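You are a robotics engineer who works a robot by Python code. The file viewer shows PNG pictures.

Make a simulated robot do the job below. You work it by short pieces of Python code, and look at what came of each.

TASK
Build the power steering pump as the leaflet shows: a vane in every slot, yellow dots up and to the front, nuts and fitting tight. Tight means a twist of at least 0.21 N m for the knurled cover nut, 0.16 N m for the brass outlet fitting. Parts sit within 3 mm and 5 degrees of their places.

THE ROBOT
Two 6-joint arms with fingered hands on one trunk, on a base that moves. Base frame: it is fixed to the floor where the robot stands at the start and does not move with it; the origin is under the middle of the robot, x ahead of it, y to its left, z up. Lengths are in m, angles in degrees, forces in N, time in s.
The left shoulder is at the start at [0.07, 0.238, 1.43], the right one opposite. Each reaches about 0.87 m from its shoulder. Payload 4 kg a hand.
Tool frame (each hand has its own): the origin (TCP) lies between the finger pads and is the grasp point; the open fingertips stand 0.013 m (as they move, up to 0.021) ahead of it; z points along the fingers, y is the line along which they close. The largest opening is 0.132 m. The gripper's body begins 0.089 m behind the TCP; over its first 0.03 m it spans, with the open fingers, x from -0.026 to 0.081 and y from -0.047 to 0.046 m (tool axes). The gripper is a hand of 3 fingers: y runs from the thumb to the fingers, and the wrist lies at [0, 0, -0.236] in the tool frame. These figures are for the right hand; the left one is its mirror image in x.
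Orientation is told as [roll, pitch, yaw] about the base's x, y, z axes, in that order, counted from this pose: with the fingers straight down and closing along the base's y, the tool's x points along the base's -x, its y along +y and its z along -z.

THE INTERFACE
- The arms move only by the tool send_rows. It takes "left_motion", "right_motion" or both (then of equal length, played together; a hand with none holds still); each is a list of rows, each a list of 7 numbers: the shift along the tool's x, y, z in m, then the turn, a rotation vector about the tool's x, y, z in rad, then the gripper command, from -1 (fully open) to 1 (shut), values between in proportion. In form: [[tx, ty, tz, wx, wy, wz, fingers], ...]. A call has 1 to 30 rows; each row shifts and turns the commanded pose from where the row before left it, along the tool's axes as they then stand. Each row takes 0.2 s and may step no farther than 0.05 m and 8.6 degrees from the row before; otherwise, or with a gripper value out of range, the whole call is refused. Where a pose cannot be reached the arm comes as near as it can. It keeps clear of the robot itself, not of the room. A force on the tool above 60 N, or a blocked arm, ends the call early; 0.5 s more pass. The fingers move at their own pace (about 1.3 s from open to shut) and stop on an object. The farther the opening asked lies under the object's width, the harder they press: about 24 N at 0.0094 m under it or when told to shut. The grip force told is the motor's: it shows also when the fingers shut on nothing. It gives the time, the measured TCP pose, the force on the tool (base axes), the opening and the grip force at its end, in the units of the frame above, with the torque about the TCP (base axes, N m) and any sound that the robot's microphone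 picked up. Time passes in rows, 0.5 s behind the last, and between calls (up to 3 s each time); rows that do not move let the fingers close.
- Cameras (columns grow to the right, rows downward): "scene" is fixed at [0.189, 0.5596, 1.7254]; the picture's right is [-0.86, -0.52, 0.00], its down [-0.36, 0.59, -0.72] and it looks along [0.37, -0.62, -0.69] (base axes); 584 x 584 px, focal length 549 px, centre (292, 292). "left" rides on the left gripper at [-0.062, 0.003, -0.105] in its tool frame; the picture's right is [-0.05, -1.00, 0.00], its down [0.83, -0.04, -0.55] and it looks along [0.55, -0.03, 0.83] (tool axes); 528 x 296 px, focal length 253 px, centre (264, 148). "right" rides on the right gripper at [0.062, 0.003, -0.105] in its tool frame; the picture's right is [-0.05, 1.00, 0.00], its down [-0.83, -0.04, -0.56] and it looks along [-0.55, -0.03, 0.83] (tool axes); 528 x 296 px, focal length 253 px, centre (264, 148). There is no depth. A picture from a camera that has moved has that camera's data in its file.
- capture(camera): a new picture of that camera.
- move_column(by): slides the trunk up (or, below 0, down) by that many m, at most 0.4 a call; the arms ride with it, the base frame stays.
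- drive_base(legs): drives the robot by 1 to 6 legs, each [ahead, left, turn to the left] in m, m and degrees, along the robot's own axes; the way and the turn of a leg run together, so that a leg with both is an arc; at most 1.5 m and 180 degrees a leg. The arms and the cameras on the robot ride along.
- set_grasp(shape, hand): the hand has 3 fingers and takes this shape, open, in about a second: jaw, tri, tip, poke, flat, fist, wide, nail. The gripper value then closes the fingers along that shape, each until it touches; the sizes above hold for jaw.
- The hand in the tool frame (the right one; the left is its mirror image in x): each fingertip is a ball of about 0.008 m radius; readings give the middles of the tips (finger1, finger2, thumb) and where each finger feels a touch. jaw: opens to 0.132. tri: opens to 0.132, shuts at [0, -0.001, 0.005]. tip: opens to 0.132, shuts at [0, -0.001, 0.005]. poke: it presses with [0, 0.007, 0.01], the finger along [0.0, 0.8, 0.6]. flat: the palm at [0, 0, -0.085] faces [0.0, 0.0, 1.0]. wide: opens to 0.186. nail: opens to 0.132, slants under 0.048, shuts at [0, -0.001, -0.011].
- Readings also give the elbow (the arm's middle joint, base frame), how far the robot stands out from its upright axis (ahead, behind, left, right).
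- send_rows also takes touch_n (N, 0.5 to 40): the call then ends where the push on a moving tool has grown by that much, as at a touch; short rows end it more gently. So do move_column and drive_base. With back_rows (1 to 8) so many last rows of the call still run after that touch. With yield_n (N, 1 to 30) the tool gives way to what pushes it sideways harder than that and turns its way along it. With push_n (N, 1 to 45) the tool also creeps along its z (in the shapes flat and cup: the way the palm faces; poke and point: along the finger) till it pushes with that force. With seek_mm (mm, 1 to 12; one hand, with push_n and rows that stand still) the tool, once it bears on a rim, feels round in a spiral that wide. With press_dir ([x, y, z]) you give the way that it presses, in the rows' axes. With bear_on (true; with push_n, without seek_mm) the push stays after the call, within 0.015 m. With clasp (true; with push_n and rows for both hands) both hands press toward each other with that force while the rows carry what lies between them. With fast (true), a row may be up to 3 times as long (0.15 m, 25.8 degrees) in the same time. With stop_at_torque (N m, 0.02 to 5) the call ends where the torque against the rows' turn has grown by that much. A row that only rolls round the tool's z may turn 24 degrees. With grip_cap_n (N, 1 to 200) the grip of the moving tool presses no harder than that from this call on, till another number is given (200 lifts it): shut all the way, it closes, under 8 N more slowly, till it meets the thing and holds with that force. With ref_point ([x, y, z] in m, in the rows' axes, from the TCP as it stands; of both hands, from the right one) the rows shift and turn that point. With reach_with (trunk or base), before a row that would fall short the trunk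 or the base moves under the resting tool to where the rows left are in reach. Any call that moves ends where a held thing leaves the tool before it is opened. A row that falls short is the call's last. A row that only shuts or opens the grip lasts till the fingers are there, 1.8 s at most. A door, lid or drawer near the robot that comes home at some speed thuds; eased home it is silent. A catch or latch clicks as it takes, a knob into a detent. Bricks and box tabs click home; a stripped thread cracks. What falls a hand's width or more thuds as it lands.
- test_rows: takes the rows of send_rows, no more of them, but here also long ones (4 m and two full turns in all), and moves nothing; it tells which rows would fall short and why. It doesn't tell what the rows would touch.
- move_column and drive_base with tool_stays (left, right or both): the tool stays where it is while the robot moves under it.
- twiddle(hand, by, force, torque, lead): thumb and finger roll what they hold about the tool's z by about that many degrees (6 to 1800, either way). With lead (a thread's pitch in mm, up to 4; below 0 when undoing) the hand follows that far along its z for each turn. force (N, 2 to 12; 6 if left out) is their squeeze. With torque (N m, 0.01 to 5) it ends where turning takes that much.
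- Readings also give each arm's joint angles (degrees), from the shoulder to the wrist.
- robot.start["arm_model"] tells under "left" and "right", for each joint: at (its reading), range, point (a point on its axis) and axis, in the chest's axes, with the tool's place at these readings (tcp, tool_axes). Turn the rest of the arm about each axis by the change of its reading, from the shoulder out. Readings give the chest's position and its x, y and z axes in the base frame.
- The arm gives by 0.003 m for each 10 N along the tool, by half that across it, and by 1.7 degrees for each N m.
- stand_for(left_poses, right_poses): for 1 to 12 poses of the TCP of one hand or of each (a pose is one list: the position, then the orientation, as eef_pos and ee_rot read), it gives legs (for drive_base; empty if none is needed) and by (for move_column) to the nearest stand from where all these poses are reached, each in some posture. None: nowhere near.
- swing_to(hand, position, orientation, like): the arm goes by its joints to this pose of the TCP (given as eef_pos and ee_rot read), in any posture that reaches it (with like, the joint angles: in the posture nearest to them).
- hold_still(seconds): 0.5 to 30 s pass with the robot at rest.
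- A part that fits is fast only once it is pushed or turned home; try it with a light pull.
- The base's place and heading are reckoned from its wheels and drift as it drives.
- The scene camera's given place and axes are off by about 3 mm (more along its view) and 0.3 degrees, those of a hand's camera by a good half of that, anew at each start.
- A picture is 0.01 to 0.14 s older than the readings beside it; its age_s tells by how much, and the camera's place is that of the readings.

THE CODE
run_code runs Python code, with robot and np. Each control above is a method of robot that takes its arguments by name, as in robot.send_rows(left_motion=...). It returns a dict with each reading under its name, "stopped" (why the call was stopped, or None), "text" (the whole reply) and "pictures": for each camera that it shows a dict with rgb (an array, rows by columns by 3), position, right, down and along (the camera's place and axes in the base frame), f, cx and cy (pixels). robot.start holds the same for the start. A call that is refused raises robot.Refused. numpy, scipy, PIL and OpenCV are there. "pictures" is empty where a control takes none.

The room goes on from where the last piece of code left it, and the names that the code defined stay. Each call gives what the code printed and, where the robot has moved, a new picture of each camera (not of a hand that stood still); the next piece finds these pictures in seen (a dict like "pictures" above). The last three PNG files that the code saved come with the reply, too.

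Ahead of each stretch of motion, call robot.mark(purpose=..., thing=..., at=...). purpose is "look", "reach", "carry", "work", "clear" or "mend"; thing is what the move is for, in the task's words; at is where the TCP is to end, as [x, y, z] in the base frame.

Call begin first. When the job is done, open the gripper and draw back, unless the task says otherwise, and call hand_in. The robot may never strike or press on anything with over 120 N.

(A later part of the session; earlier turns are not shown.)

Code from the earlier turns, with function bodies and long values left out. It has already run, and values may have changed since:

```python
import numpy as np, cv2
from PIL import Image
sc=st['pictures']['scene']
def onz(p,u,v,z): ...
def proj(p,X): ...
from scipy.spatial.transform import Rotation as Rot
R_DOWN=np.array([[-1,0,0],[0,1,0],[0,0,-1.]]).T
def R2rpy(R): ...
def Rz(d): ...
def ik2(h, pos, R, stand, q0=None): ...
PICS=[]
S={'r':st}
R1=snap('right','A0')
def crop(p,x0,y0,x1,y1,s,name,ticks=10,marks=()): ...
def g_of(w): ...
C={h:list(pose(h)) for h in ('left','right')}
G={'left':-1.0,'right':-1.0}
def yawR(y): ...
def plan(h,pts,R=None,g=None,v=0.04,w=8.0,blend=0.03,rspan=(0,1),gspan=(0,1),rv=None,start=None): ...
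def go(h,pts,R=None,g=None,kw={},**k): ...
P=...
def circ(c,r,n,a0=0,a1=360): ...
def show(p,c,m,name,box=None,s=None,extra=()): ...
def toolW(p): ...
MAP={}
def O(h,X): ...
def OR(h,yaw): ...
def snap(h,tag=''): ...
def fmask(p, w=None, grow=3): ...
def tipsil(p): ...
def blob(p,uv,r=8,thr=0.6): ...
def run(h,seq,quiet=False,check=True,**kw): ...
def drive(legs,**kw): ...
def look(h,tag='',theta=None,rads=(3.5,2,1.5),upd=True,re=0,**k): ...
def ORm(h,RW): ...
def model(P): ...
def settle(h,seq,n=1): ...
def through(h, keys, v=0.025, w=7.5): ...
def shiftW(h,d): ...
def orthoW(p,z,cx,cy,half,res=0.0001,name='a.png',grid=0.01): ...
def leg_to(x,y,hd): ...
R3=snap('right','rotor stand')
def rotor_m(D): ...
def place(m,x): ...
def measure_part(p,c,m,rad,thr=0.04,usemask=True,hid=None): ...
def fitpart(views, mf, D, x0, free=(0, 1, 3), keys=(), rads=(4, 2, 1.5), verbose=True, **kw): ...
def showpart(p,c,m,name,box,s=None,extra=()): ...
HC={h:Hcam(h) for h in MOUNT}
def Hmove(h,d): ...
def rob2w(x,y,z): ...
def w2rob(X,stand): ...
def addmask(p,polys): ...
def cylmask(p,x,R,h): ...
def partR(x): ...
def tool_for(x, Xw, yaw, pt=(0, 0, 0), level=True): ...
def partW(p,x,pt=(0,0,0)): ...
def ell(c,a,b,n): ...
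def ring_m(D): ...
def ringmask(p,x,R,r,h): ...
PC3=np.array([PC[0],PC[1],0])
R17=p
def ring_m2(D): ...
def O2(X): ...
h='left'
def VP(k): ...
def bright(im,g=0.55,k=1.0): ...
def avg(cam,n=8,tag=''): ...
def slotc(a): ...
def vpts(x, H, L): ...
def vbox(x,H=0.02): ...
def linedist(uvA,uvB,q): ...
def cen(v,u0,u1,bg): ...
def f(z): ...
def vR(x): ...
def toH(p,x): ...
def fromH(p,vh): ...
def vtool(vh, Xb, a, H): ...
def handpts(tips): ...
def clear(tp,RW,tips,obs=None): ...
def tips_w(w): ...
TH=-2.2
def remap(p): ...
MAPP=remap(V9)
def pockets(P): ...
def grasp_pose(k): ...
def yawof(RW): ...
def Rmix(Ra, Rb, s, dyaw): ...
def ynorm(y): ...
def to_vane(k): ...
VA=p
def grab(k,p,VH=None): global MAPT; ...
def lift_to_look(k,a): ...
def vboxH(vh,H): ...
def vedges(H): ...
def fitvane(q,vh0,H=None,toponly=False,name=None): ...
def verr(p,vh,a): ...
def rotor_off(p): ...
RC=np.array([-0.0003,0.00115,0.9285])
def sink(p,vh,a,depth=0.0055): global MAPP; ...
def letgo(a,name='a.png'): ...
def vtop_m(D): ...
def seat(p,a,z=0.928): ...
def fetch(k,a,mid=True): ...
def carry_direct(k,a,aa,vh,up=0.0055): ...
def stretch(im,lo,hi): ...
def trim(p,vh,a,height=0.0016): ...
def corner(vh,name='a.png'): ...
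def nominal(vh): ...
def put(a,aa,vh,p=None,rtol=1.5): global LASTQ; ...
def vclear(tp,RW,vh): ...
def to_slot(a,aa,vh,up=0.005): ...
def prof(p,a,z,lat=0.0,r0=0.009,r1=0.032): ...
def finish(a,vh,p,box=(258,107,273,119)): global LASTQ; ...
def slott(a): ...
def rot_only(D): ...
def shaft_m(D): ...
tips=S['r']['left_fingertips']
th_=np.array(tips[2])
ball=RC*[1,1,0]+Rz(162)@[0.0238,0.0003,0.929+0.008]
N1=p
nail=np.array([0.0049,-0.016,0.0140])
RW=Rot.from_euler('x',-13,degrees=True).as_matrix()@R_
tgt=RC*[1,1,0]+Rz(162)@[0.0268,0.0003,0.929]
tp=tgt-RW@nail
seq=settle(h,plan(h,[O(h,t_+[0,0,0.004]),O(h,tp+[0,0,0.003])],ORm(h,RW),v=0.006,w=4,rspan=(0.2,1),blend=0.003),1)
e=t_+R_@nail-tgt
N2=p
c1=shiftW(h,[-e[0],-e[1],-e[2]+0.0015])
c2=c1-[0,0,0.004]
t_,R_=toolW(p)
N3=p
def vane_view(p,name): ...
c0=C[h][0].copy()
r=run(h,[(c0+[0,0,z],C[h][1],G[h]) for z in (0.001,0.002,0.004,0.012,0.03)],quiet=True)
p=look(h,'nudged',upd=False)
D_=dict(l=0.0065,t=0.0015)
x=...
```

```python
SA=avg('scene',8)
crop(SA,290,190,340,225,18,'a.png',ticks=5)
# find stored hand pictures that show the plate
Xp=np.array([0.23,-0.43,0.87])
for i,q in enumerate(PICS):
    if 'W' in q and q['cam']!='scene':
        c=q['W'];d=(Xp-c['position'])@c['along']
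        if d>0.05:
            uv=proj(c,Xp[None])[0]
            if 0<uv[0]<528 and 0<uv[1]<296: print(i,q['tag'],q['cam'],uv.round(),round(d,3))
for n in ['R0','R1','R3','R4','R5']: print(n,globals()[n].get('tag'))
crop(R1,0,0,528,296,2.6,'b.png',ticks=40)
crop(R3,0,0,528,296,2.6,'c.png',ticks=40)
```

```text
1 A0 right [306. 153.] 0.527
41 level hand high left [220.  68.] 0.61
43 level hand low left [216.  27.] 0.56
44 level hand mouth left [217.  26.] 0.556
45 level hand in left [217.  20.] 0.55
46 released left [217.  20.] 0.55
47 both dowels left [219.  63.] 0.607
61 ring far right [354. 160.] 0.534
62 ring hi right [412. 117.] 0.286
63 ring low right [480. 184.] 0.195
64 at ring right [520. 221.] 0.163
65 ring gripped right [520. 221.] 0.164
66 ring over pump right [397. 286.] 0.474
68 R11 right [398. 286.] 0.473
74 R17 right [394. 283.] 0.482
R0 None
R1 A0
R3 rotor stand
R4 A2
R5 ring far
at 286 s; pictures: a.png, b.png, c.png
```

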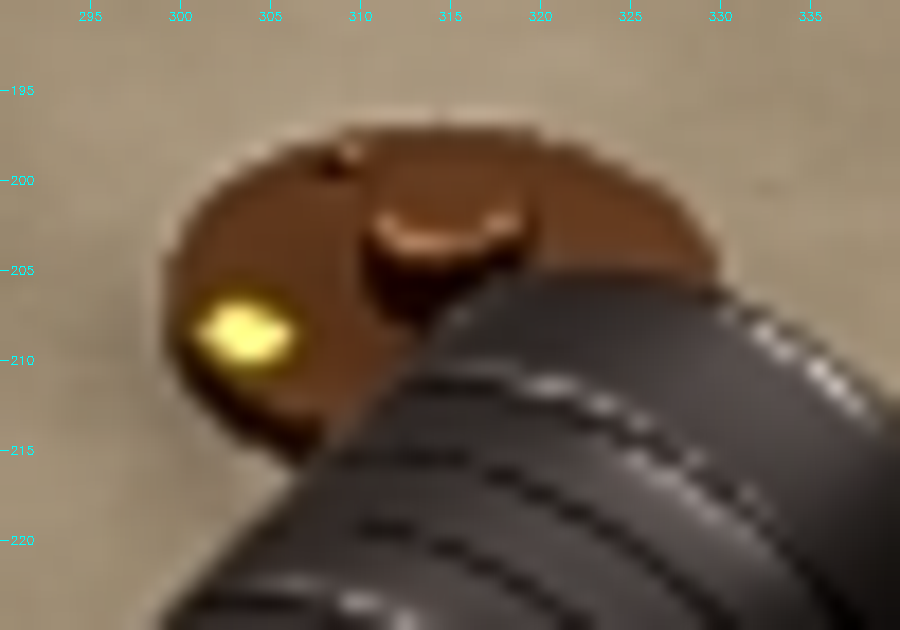

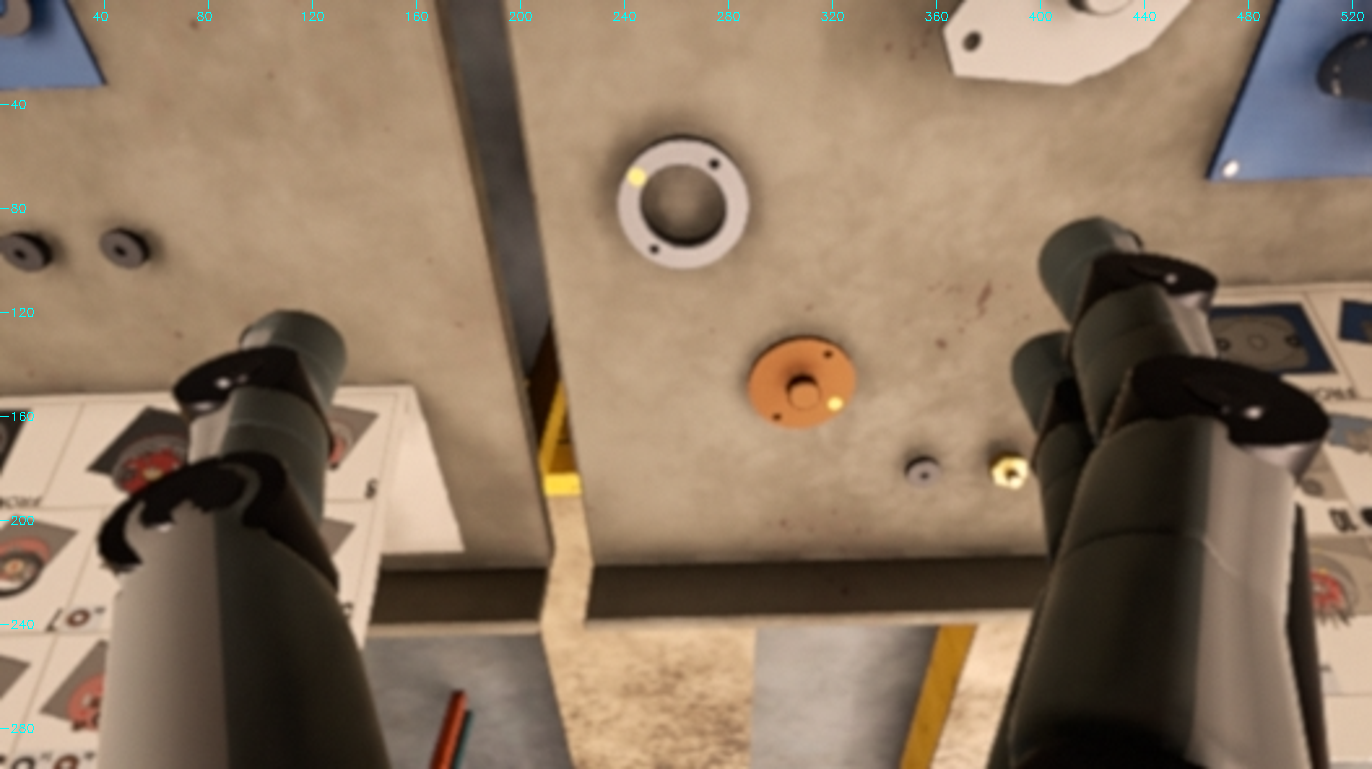

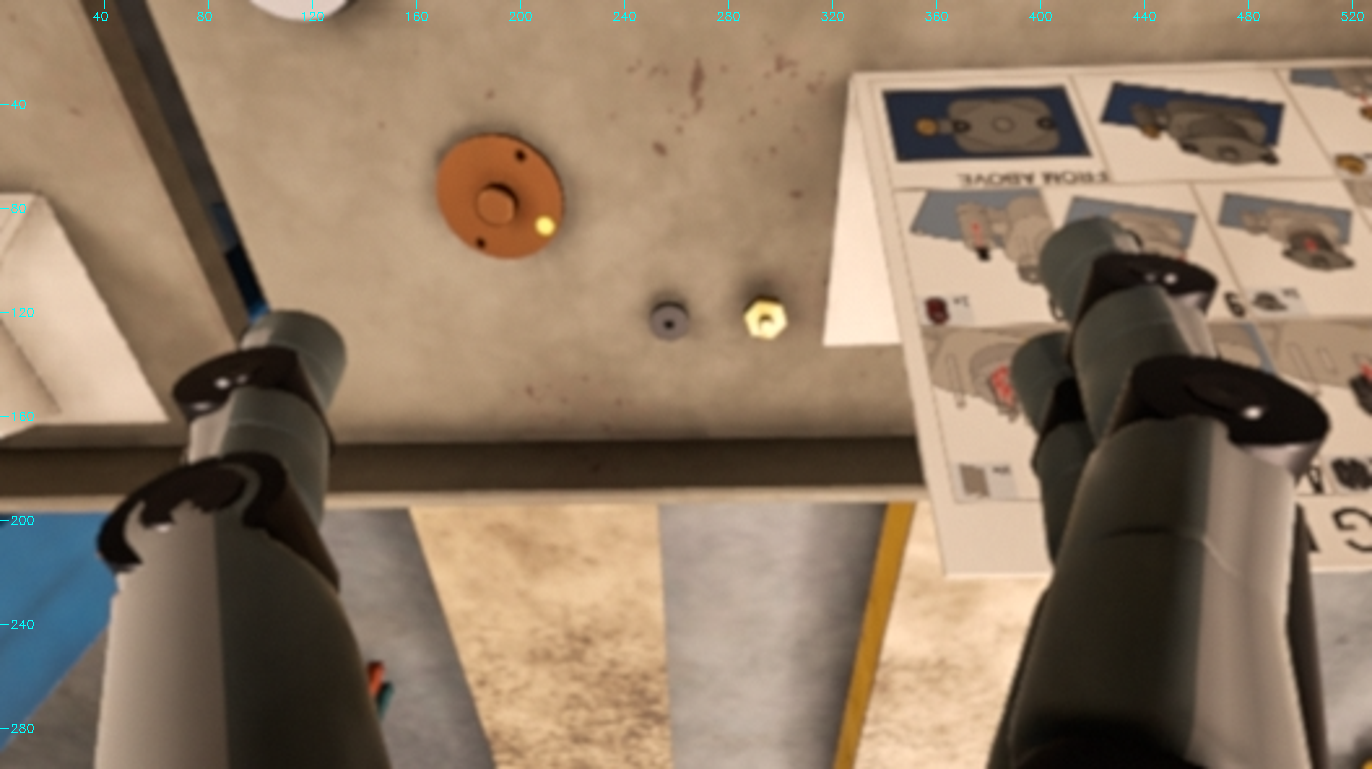

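```python
def plate_m(D):
    return {'out':(*circ((0,0,0),D['R'],40),0,(-.5,.1,.8)),'h1':(*circ((D['hy'],0,0),D['hr'],8),1,None),'h2':(*circ((-D['hy'],0,0),D['hr'],8),1,None),
            'dot':(*circ((0,-D['dy'],0),D['dr'],10),-1,(0,1,0)),'boss':(*circ((0,0,D['bh']),D['br'],20),0,None)}
DP=dict(R=0.042,hy=0.0346,hr=0.0035,dy=0.034,dr=0.0048,bh=0.013,br=0.012)
s0=PICS[5] if 0 else sc
print(R3.get('W') is not None)
orthoW(R3 if 'W' in R3 else R1,0.868,0.23,-0.43,0.07,0.00014,'a.png')
orthoW(sc,0.868,0.23,-0.43,0.07,0.00014,'b.png')
A=crop(sc,294,190,336,222,16,None,ticks=5);B=crop(PICS[63],430,140,528,230,5.7,None)
Image.fromarray(np.hstack([A[:510],B[:510]])).save('c.png')
```

```text
False
at 286 s; pictures: a.png, b.png, c.png
```

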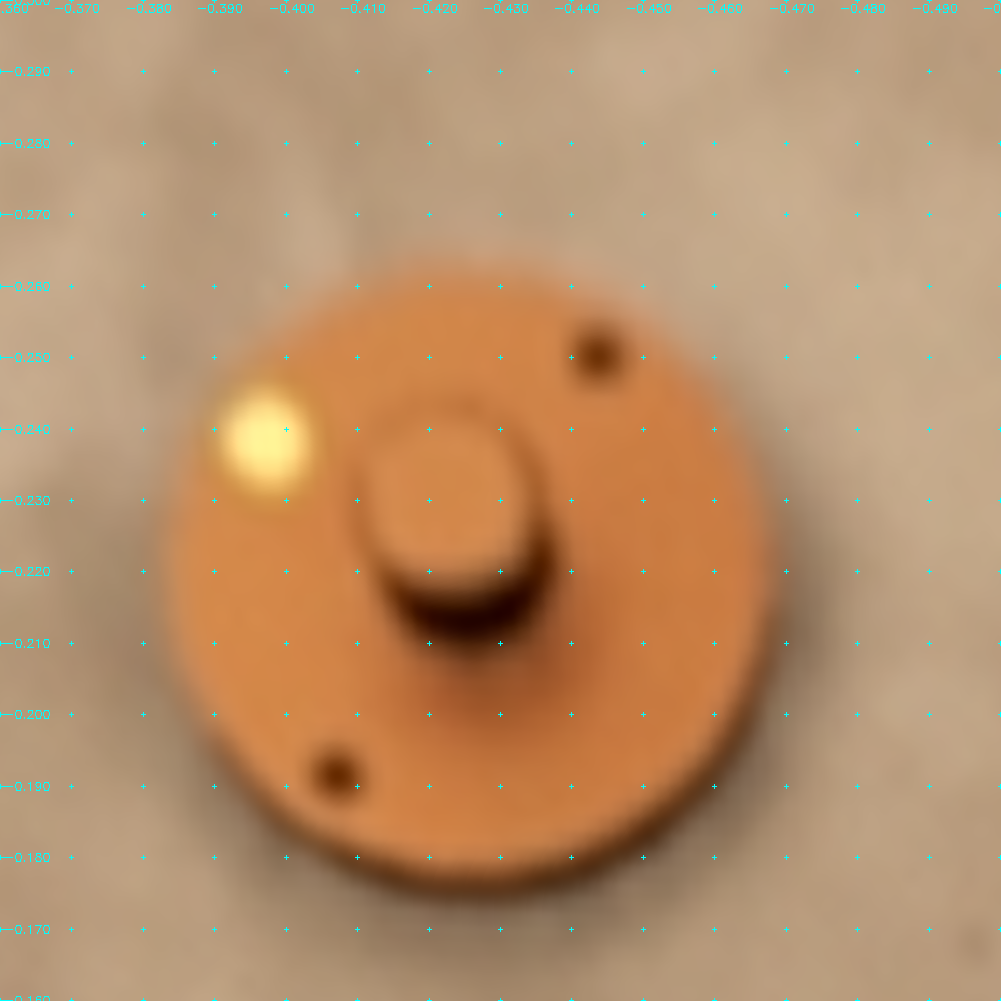

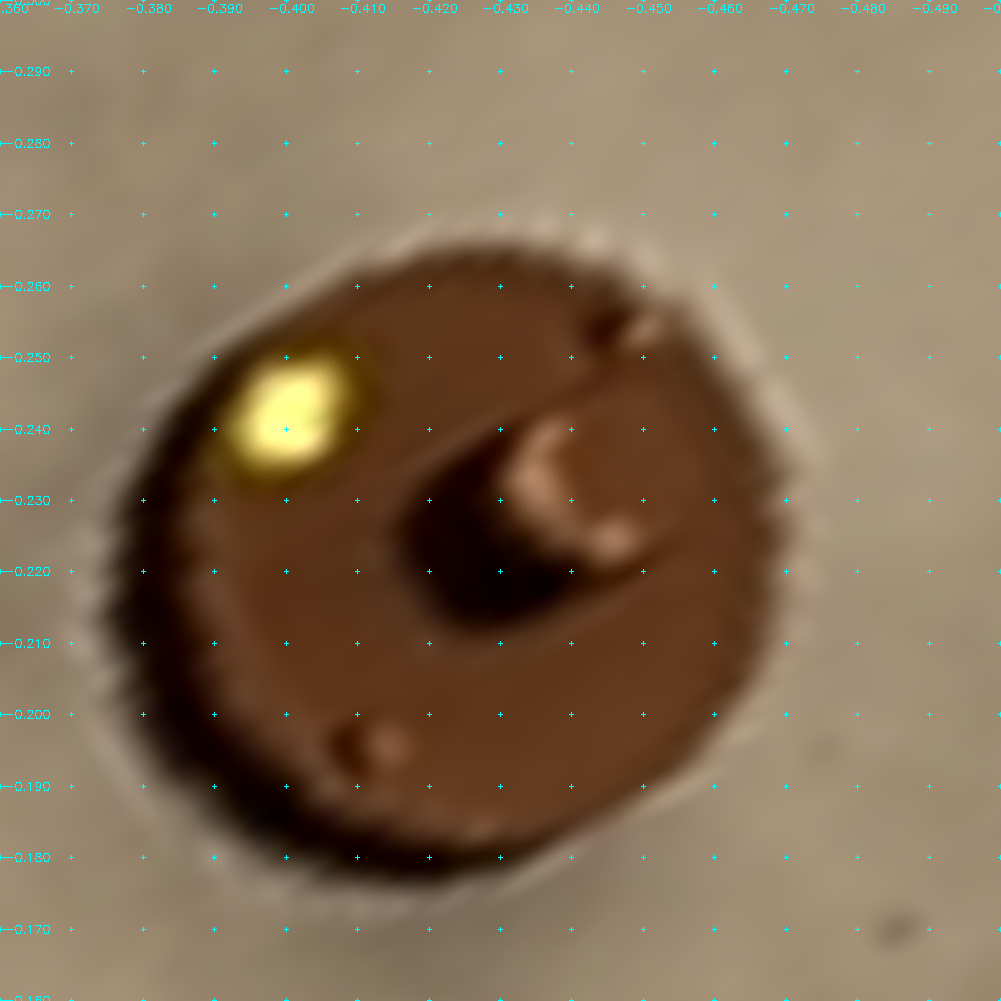

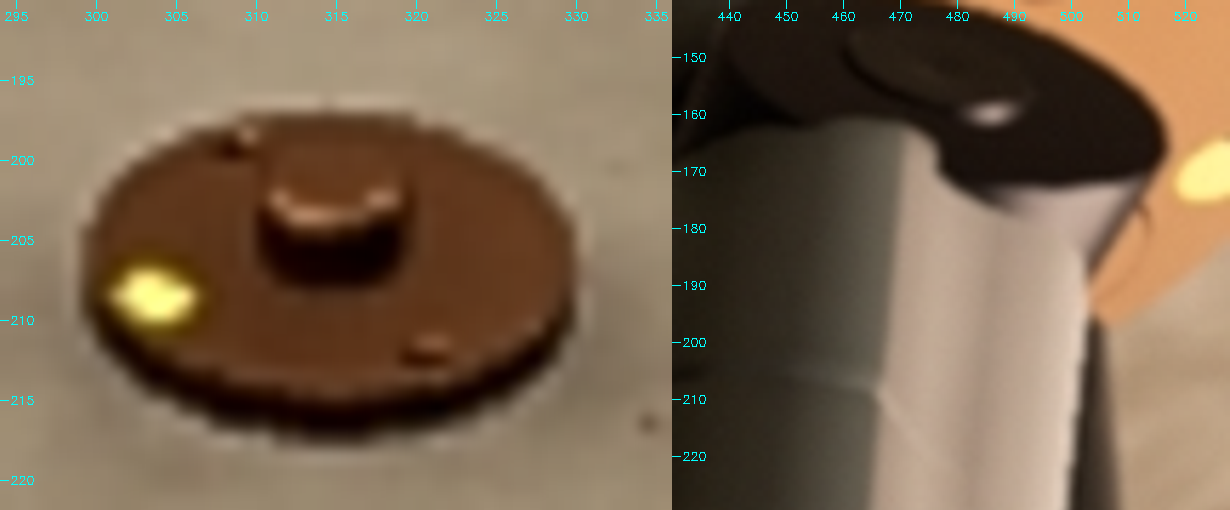

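```python
q90=[q for q in PICS if q.get('tag')=='after 90'][-1]
A=crop(R17,190,210,290,296,6,None);B=crop(q90,0,165,100,275,4.7,None);Cc=crop(SA,360,222,416,290,7.6,None)
Image.fromarray(np.hstack([A[:510],B[:510],Cc[:510]])).save('a.png')
A=crop(VA,70,70,170,150,6,None);B=crop([q for q in PICS if q.get('tag')=='held F1'][-1],50,80,150,170,5.4,None);Cc=crop(SA,180,378,236,434,8.6,None)
Image.fromarray(np.hstack([A[:480],B[:480],Cc[:480]])).save('b.png')
def O3(X): return Rz(TH)@np.array(X,float)+MAPP[1]
print(MAPP)
for st in [(0.17,0.30,0,1.44),(0.17,0.30,0,1.40),(0.20,0.27,5,1.42),(0.2,0.24,10,1.42),(0.15,0.30,0,1.483)]:
    print(st)
    for n,X,yaw in [('green',(0.056,0.206,0.876),-90),('green hi',(0.056,0.206,0.98),-90),('pump',(0,0,0.95),-90),('pump hi',(0,0,1.03),-90),('cover',(-0.05,-0.30,0.925),-67),('cover hi',(-0.05,-0.30,1.06),-67),('pump hi2',(0,0,1.07),-90)]:
        q,e,mg,pts=ik2('right',O3(X),yawR(yaw+TH),st);print('   ',n,q.round(0),round(e,1),(Rz(-st[2])@(O3(X)-[st[0],st[1],0])).round(3))
```

```text
(-2.2, array([ 0.5783, -0.1158, -0.0005]))
(0.17, 0.3, 0, 1.44)
    green [ 11.  -4.   0.  81.  -4. -92.   3.] 0.0 [ 0.472 -0.212  0.876]
    green hi [  12.   -5.    0.   98.   -5. -110.    2.] 0.0 [ 0.472 -0.212  0.98 ]
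    pump [ -1.  36.   0.  98.  36. -95.   7.] 0.1 [ 0.408 -0.416  0.95 ]
    pump hi [   0.   45.    0.  108.   47. -103.   15.] 0.0 [ 0.408 -0.416  1.03 ]
    cover [ 13.  55.   0.  40.  56. -73. -62.] 0.1 [ 0.347 -0.714  0.925]
    cover hi [-44. 101.   0.  64. 121. -55. -52.] 0.0 [ 0.347 -0.714  1.06 ]
    pump hi2 [   3.   50.    0.  111.   53. -106.   19.] 0.0 [ 0.408 -0.416  1.07 ]
(0.17, 0.3, 0, 1.4)
    green [ 11.  -4.   0.  88.  -4. -99.   2.] 0.1 [ 0.472 -0.212  0.876]
    green hi [  15.   -5.    0.  102.   -6. -117.    1.] 0.0 [ 0.472 -0.212  0.98 ]
    pump [  -1.   40.    0.  104.   41. -100.   11.] 0.0 [ 0.408 -0.416  0.95 ]
    pump hi [   3.   50.    0.  111.   53. -106.   19.] 0.0 [ 0.408 -0.416  1.03 ]
    cover [  6.  61.   0.  50.  63. -77. -56.] 0.2 [ 0.347 -0.714  0.925]
    cover hi [-25.  93.   0.  66. 103. -69. -47.] 7.0 [ 0.347 -0.714  1.06 ]
    pump hi2 [   5.   54.    0.  114.   59. -109.   23.] 0.0 [ 0.408 -0.416  1.07 ]
(0.2, 0.27, 5, 1.42)
    green [  2.  -3.   0.  95.  -3. -97.   7.] 0.1 [ 0.425 -0.22   0.876]
    green hi [   5.   -4.    0.  110.   -5. -116.    6.] 0.2 [ 0.425 -0.22   0.98 ]
    pump [-17.  52.   0. 112.  49. -87.  25.] 0.0 [ 0.343 -0.417  0.95 ]
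    pump hi [-24.  80.   0. 121.  69. -75.  39.] 0.2 [ 0.343 -0.417  1.03 ]
    cover [-74. 103.   0.  65. 150. -33. -66.] 0.1 [ 0.256 -0.709  0.925]
    cover hi [-63. 112.   0.  86. 114. -27. -20.] 164.4 [ 0.256 -0.709  1.06 ]
    pump hi2 [-15.  75.   0. 124.  71. -87.  40.] 18.5 [ 0.343 -0.417  1.07 ]
(0.2, 0.24, 10, 1.42)
    green [ -1.  -2.   0.  99.  -2. -98.  12.] 0.1 [ 0.409 -0.227  0.876]
    green hi [   3.   -3.    0.  114.   -3. -116.   11.] 0.0 [ 0.409 -0.227  0.98 ]
    pump [-28.  62.   0. 117.  53. -77.  37.] 0.0 [ 0.311 -0.416  0.95 ]
    pump hi [-34.  95.   0. 127.  76. -61.  53.] 43.8 [ 0.311 -0.416  1.03 ]
    cover [-68.  94.   0.  73. 124. -30. -43.] 44.2 [ 0.198 -0.699  0.925]
    cover hi [-75. 114.   0. 105.  99. -10.   3.] 302.9 [ 0.198 -0.699  1.06 ]
    pump hi2 [-25.  94.   0. 130.  80. -70.  54.] 56.7 [ 0.311 -0.416  1.07 ]
(0.15, 0.3, 0, 1.483)
    green [ 16.  -3.   0.  66.  -3. -82.   3.] 0.1 [ 0.492 -0.212  0.876]
    green hi [  15.   -4.    0.   87.   -4. -102.    2.] 0.1 [ 0.492 -0.212  0.98 ]
    pump [  3.  29.   0.  88.  29. -91.   1.] 0.0 [ 0.428 -0.416  0.95 ]
    pump hi [   4.   37.    0.   99.   37. -101.    8.] 0.2 [ 0.428 -0.416  1.03 ]
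    cover [ 30.  47.   0.  18.  45. -67. -72.] 19.9 [ 0.367 -0.714  0.925]
    cover hi [  8.  64.   0.  55.  64. -82. -53.] 0.1 [ 0.367 -0.714  1.06 ]
    pump hi2 [   5.   40.    0.  104.   42. -105.   11.] 0.0 [ 0.428 -0.416  1.07 ]
at 286 s; pictures: a.png, b.png
```

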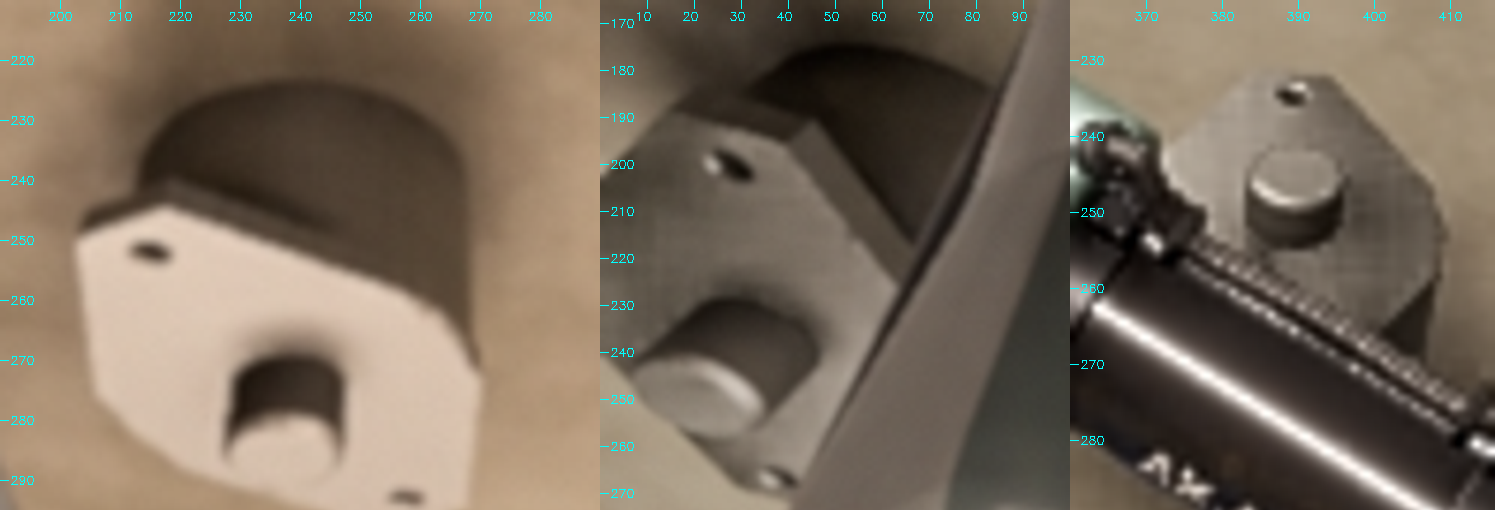

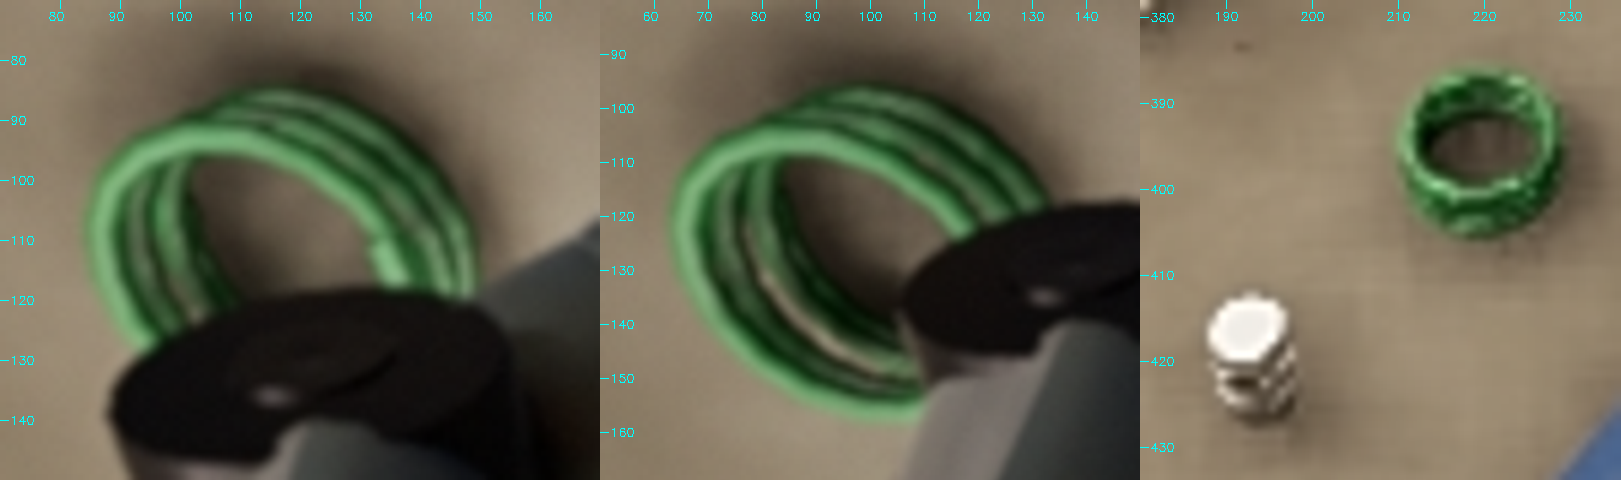

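```python
bx,by,bh=S['r']['robot x, y, heading']
park=np.array([bx,by,0])+Rz(bh)@[0.345,0.245,1.026]
robot.mark(purpose='clear',thing='vane',at=[float(v) for v in park])
r=go('left',[C['left'][0]+[-0.01,0,0.04],park],yawR(-90+bh),g_of(0.045),v=0.03,gspan=(0.4,1))
SP=(0.27,-0.26,0.0)
robot.mark(purpose='reach',thing='pressure plate',at=[0.783,-0.551,0.883])
r=drive([leg_to(*SP)])
MAP['left']=MAPP
p=look('left','P left',re=0.02,theta=None);MAP['right']=MAP['left']
show(p,p['W'],model(P),'a.png')
```

```text
t 287.6 left [ 0.49   -0.1115  1.0264] [-0.1, 0.0, -90.7] F [0.3, 0.4, 0.7] T [0.03, -0.02, 0.01] w 0.0444 g 0.0 stop: None
   meas-cmd mm [-0.4 -3.5  0.4] deg [0.  0.1 0.4] q [-9.5, 0.6, 0.0, 123.4, 0.7, -113.9, 0.6]
base [0.2701, -0.2553, 0.3] chest [0.2711, -0.2567, 1.4831] stop None
t 289.6 left [ 0.6156 -0.0159  1.0267] [0.0, -0.1, -89.8] F [0.2, 1.3, -0.3] T [0.01, -0.02, -0.02] w 0.0449 g 0.0 stop: None
t 289.6 right [ 0.6086 -0.4992  1.0253] [0.4, 0.2, -101.7] F [-0.2, -0.1, -0.1] T [0.0, -0.04, -0.01] w 0.1044 g 0.0 stop: None
reloc [5.9049 0.001  0.001  0.    ]
P left n 177 med px 0.15 pos [  40.76   43.01 1129.73] d [ 0.9 -0.4 -3.3] rot [0.24 0.28 0.11] sd [0.2  0.12 0.25]
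tool in W [  34.77  102.29 1024.11] [ -0.27   0.16 -87.49] map -2.31 [ 576.74 -116.71    2.59]
at 290 s; pictures: scene, right, left, a.png
```

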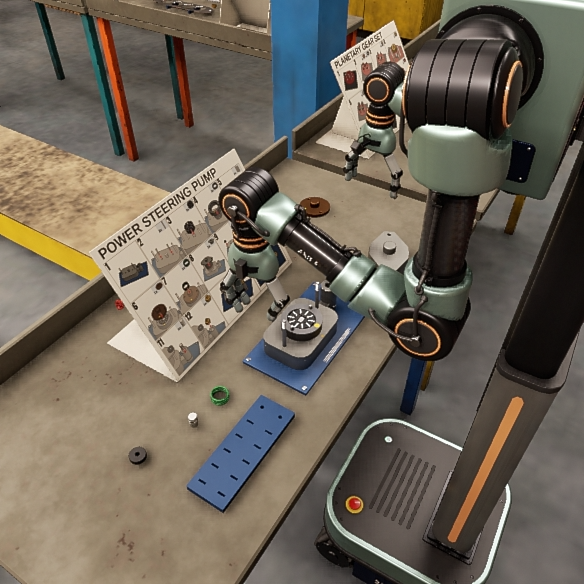

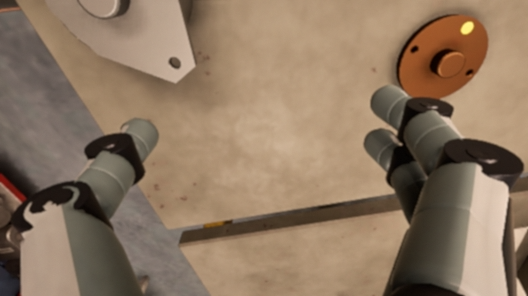

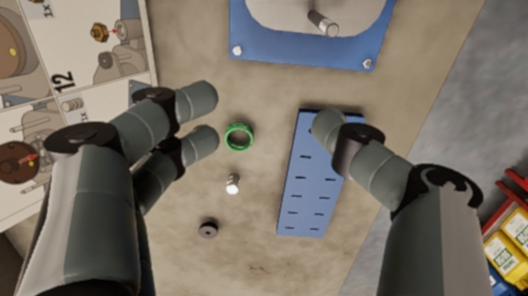

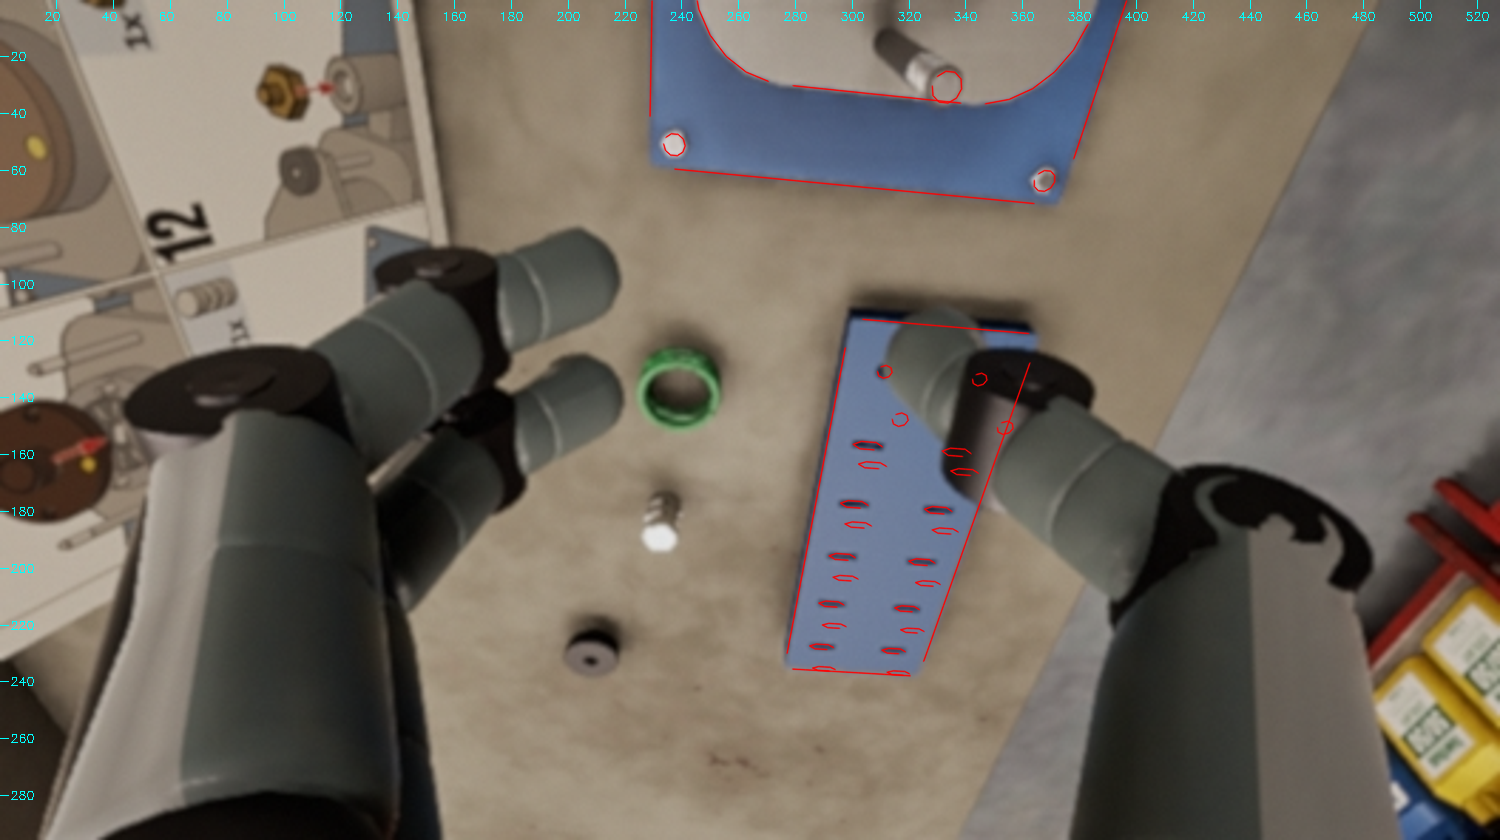

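```python
PL=p
MAP['right']=(MAP['left'][0],MAP['left'][1]*[1,1,0]+[0,0,0.0005])
h='right';p=snap(h,'plate far');fmask(p);PF=p
DP=dict(R=0.042,hy=0.0346,hr=0.0035,dy=0.033,dr=0.005,bh=0.014,br=0.012)
X0=onz(p['W'],*blob(dict(rgb=np.dstack([p['rgb'][...,1]]*3)),(467,28),9),0.868);print(X0)
x0=[*(X0[:2]-(Rz(58.3)@[0.033,0,0])[:2]),0.868,148.3]
xp=fitpart([(p,p['W'])],plate_m,dict(DP),x0,free=(0,1,3),rads=(4,2,1.5))
showpart(p,p['W'],place(plate_m(DP),xp),'b.png',(380,0,510,110),s=6)
yaw=xp[3]-360
hov=np.r_[xp[:2],0.868+0.014+0.0145+0.012]
robot.mark(purpose='reach',thing='pressure plate',at=[float(v) for v in O(h,np.r_[xp[:2],0.883])])
Ra=C[h][1];Rb=OR(h,yaw);dy=ynorm(yawof(Rb))-ynorm(yawof(Ra));print(dy)
keys=[(O(h,hov+[-0.03,0.005,0.06]),Rmix(Ra,Rb,0.85,dy)),(O(h,hov),Rb)]
seq=through(h,keys,v=0.03,w=8);g1=g_of(0.04);n=len(seq)
seq=[(s[0],s[1],G[h]+(g1-G[h])*min(1,(i+1)/(0.7*n))) for i,s in enumerate(seq)]
r=run(h,settle(h,seq,1))
p=snap(h,'plate hover');fmask(p);PV=p
xp2=fitpart([(p,p['W'])],plate_m,dict(DP),xp,free=(0,1,3),rads=(6,4,2,1.5))
showpart(p,p['W'],place(plate_m(DP),xp2),'a.png',(130,0,400,230),extra=tipsil(p))
```

```text
[ 0.2417 -0.3988  0.868 ]
part [ 223.74 -426.46  868.  ] [148.1   0.    0. ] n 59 med px 0.28 sd [0.06 0.07 0.16] {}
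-112.50826307532526
t 293.2 right [ 0.7827 -0.5519  0.9094] [0.2, -0.1, 145.9] F [-0.2, 0.0, 0.6] T [0.0, 0.03, 0.01] w 0.0393 g 0.0 stop: None
   meas-cmd mm [-0.4 -0.1  0.4] deg [-0.11  0.2   0.11] q [18.8, 7.0, 0.0, 68.1, 6.5, -87.2, 121.7]
part [ 225.2  -423.76  868.  ] [147.93   0.     0.  ] n 70 med px 0.41 sd [0.05 0.04 0.13] {}
at 293 s; pictures: scene, right, b.png, a.png
```

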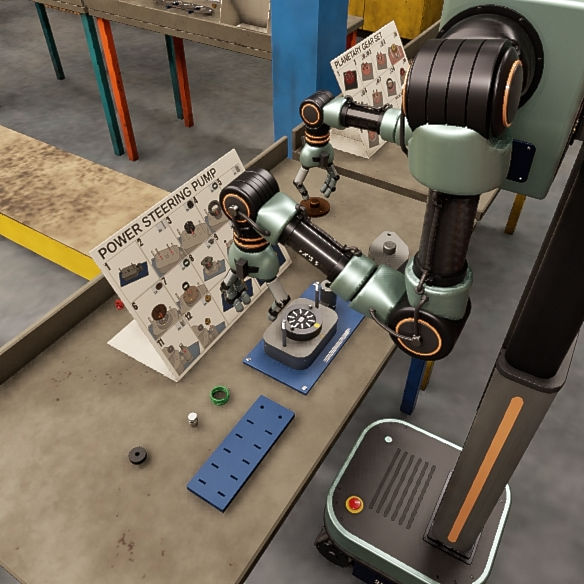

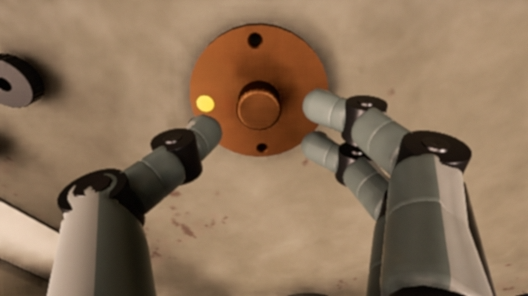

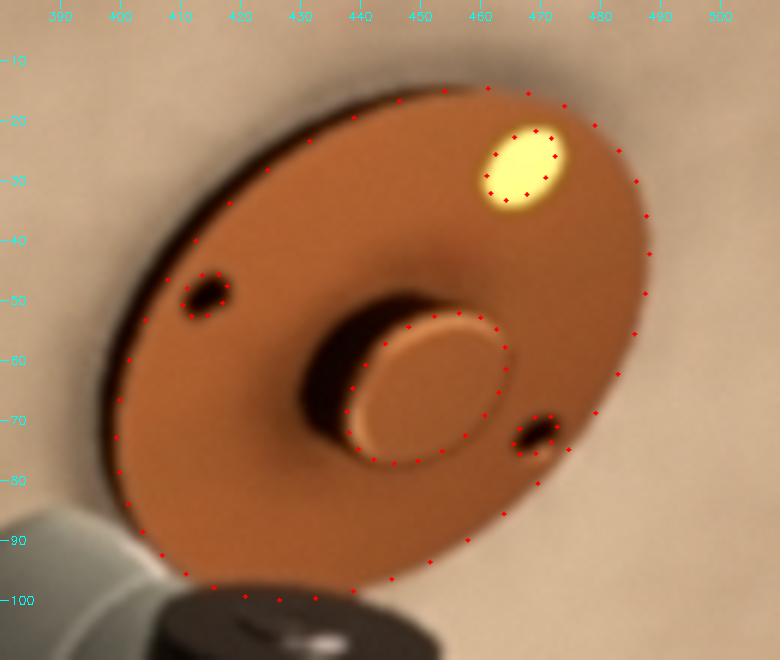

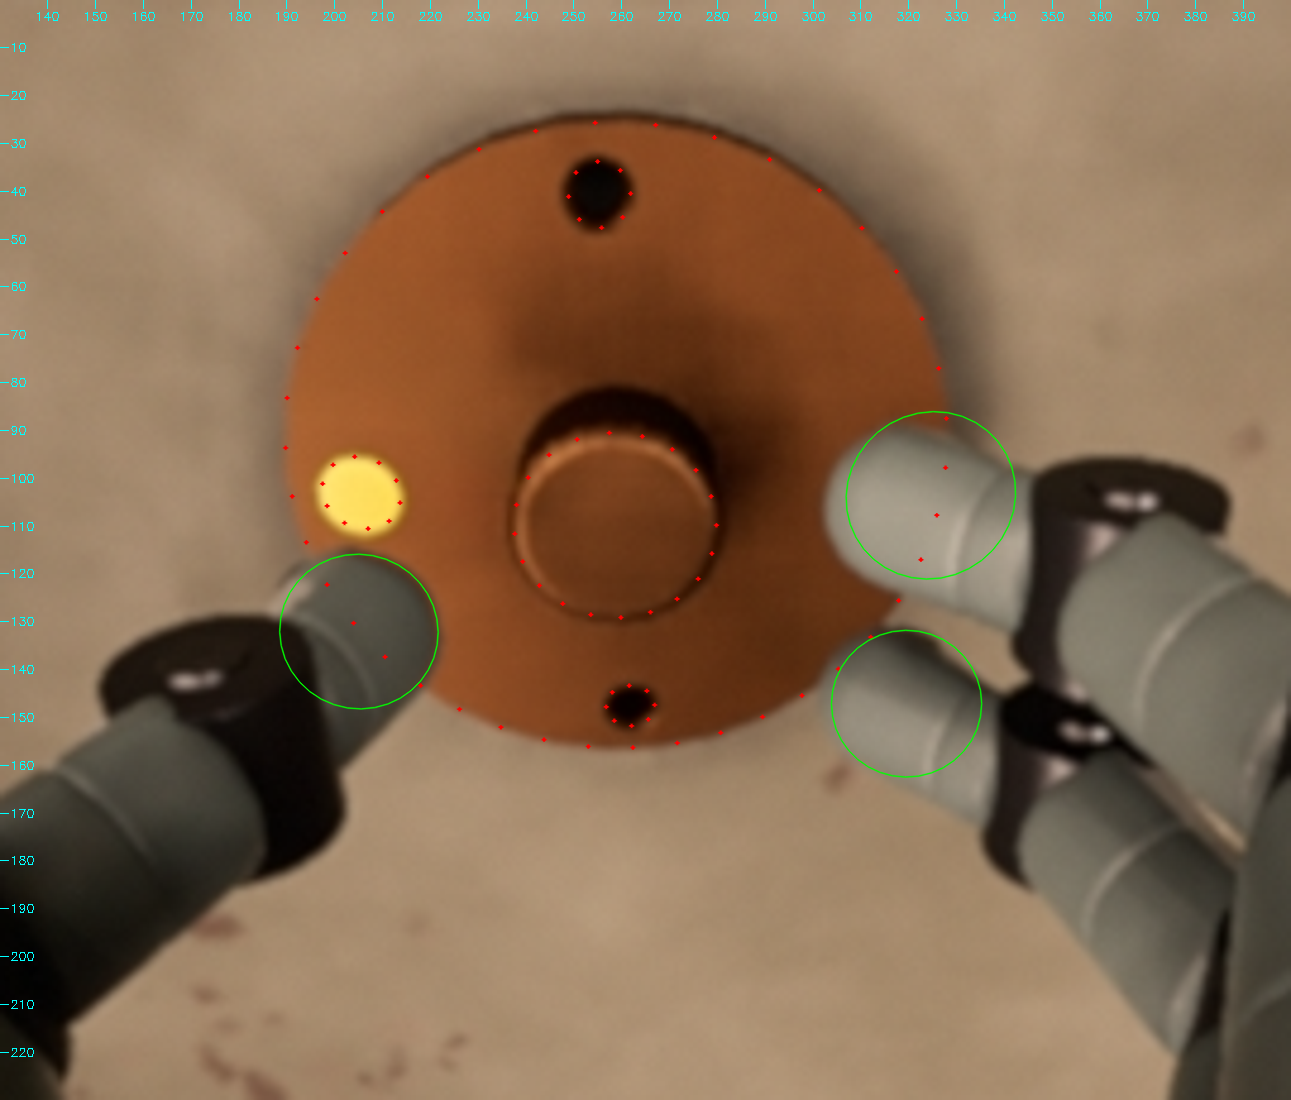

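```python
tp,tR=toolW(PV);RH=tR@R_DOWN;xh0=np.r_[RH.T@(xp2[:3]-tp),0]
D_=dict(DP);xh=fitpart([(PV,HC[h])],plate_m,D_,xh0,free=(0,1,2,3),keys=('bh','br','hr','dy','dr'),rads=(2,1.5,1.2));DP=D_
want=np.array([0,0.0014,-0.0152])
d=xh[:3]-want;print(d*1000)
c0=C[h][0].copy();c1=Hmove(h,d);Rb=Rz(xh[3])@C[h][1]
seq=[(np.r_[c1[:2],c0[2]+(c1[2]-c0[2])*s],Rb,G[h]) for s in (0.2,0.5,0.8,1,1)]
r=run(h,seq,touch_n=3)
p=snap(h,'at plate');fmask(p);PA=p
xh2=fitpart([(p,HC[h])],plate_m,dict(DP),np.r_[want,0],free=(0,1,2,3),rads=(4,2,1.5))
showpart(p,HC[h],place(plate_m(DP),xh2),'a.png',(130,0,400,230),extra=tipsil(p))
```

```text
part [ -0.04  -3.15 -40.13] [0.22 0.   0.  ] n 63 med px 0.23 sd [0.07 0.04 0.14 0.11 0.23 0.05 0.05 0.09 0.07] {'bh': 13.86, 'br': 11.9, 'hr': 3.81, 'dy': 33.19, 'dr': 5.4}
[ -0.0378  -4.5502 -24.9296]
t 295.1 right [ 0.7857 -0.5482  0.8842] [0.2, 0.0, 146.0] F [0.2, 0.2, 0.7] T [0.01, 0.06, 0.02] w 0.0395 g 0.1 stop: stopped in row 5 (right hand): the force on the tool changed by as much as was asked; the commanded pose now lies on the row's line, as far along as the tool got
   meas-cmd mm [-0.2 -0.   0.2] deg [-0.17  0.11 -0.02] q [20.2, 6.2, 0.0, 61.6, 5.7, -82.0, 121.2]
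    ["stopped in row 5 (right hand): the force on the tool changed by as much as was asked; the commanded pose now lies on the row's line, as far along as the tool got"]
part [ -0.25   0.61 -15.07] [-0.12  0.    0.  ] n 56 med px 0.41 sd [0.07 0.04 0.12 0.11] {}
at 295 s; pictures: scene, right, a.png
```

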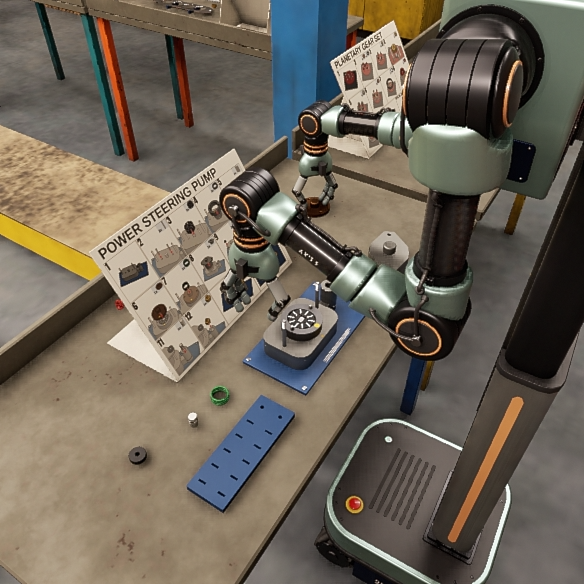

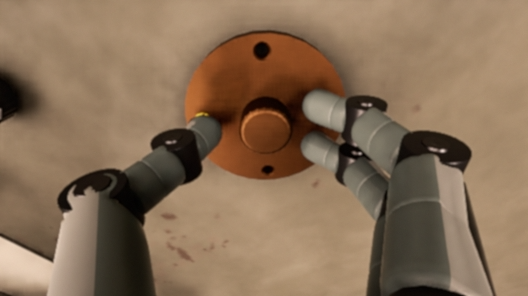

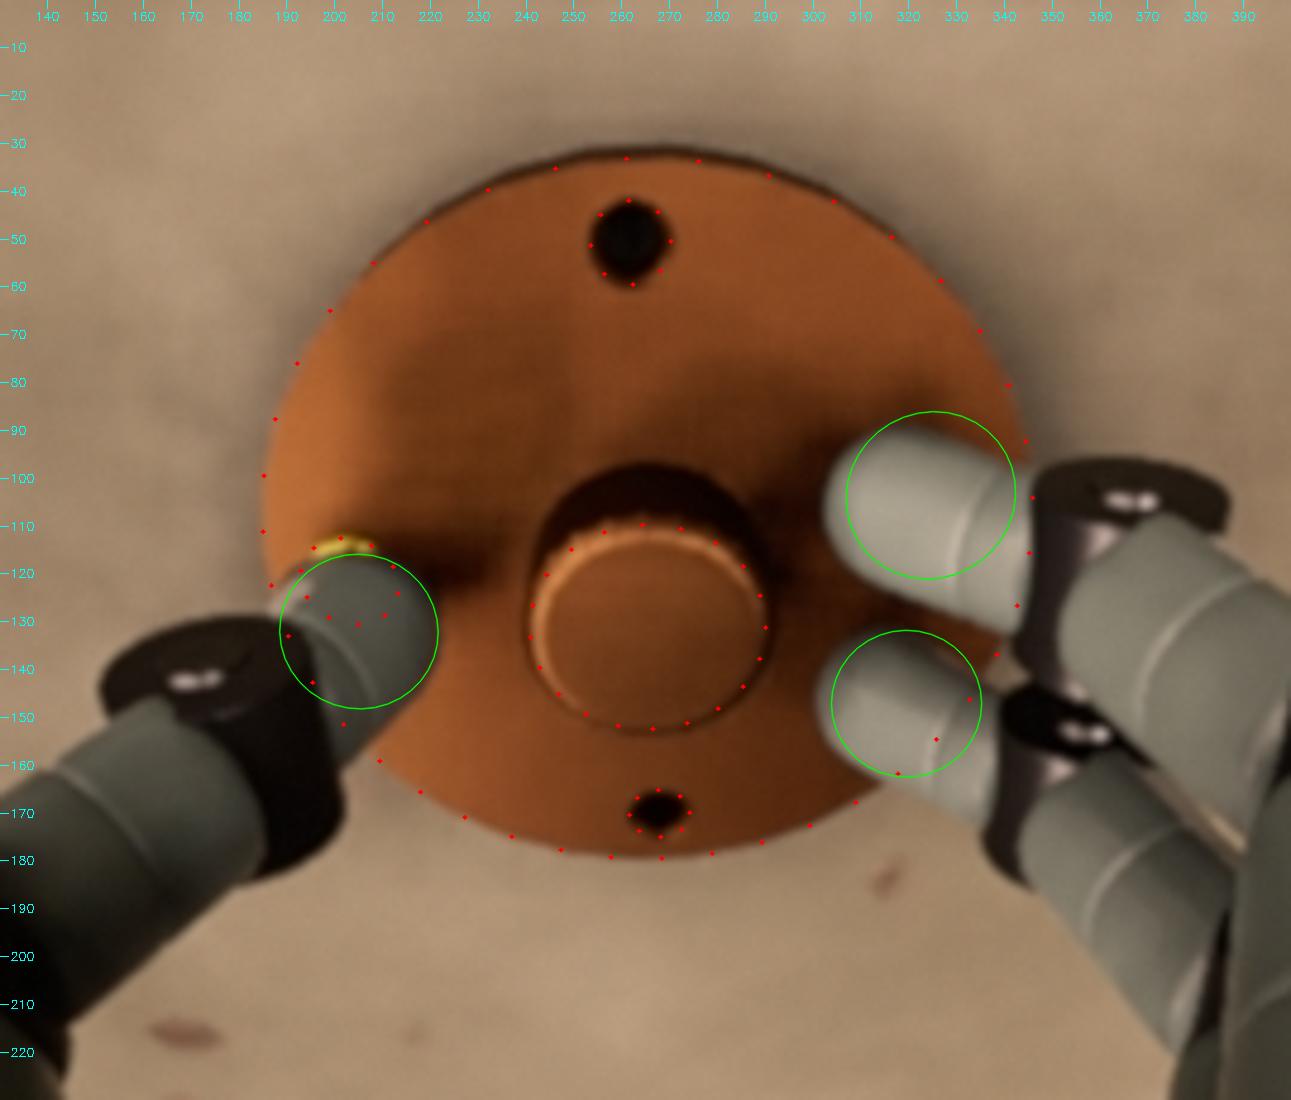

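```python
c1=Hmove(h,[0,-0.0006,0.0003])
r=run(h,[(c1,C[h][1],G[h]),(c1,C[h][1],1.0)],grip_cap_n=18);print(r['right_fingertips'],r.get('right_touch'))
robot.mark(purpose='carry',thing='pressure plate',at=[0.578,-0.115,0.953])
r=run(h,[(c1+[0,0,z],C[h][1],1.0) for z in (0.003,0.009,0.018)]);print(r['right_fingertips'],r.get('right_touch'))
p=snap(h,'plate held');fmask(p);PB=p
xh3=fitpart([(p,HC[h])],plate_m,dict(DP),xh2,free=(0,1,2,3,4,5),rads=(4,2,1.5))
xh3b=fitpart([(PA,HC[h])],plate_m,dict(DP),xh2,free=(0,1,2,3,4,5),rads=(4,2,1.5))
showpart(p,HC[h],place(plate_m(DP),xh3),'a.png',(150,10,380,200),extra=tipsil(p))
```

```text
t 296.2 right [ 0.7851 -0.5479  0.8856] [0.1, 0.0, 146.0] F [0.1, -0.6, 0.2] T [0.01, 0.04, -0.02] w 0.0196 g 0.6 stop: None
   meas-cmd mm [-1.2 -0.2  1.3] deg [-0.08  0.06 -0.02] q [20.3, 6.2, 0.0, 61.6, 5.6, -82.0, 121.3]
[[0.0123, 0.0201, 0.0047], [-0.0113, 0.0189, 0.0063], [0.0002, -0.0186, 0.004]] [[0.0083, 0.0125, 0.0055], [-0.0086, 0.0148, 0.0092], [-0.0003, -0.0151, 0.01]]
t 297.2 right [ 0.7866 -0.5481  0.9027] [0.1, 0.0, 146.0] F [0.3, -0.1, -5.3] T [0.0, 0.0, -0.01] w 0.0179 g 18.4 stop: None
   meas-cmd mm [ 0.3 -0.4  0.4] deg [-0.08  0.06 -0.02] q [19.4, 6.4, 0.0, 66.3, 5.9, -85.8, 121.6]
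[[0.0127, 0.0173, 0.0049], [-0.0124, 0.0162, 0.0047], [0.0009, -0.0155, 0.004]] [[0.0089, 0.0134, 0.0044], [-0.0086, 0.0121, 0.0045], [0.0004, -0.0098, 0.0033]]
part [ -0.77   1.79 -16.79] [-0.21 -3.66 -2.16] n 42 med px 0.38 sd [0.05 0.05 0.17 0.13 0.44 0.19] {}
part [ -0.25   0.65 -14.84] [-0.07 -0.18  0.4 ] n 55 med px 0.37 sd [0.08 0.04 0.15 0.11 0.19 0.15] {}
at 297 s; pictures: scene, right, a.png
```

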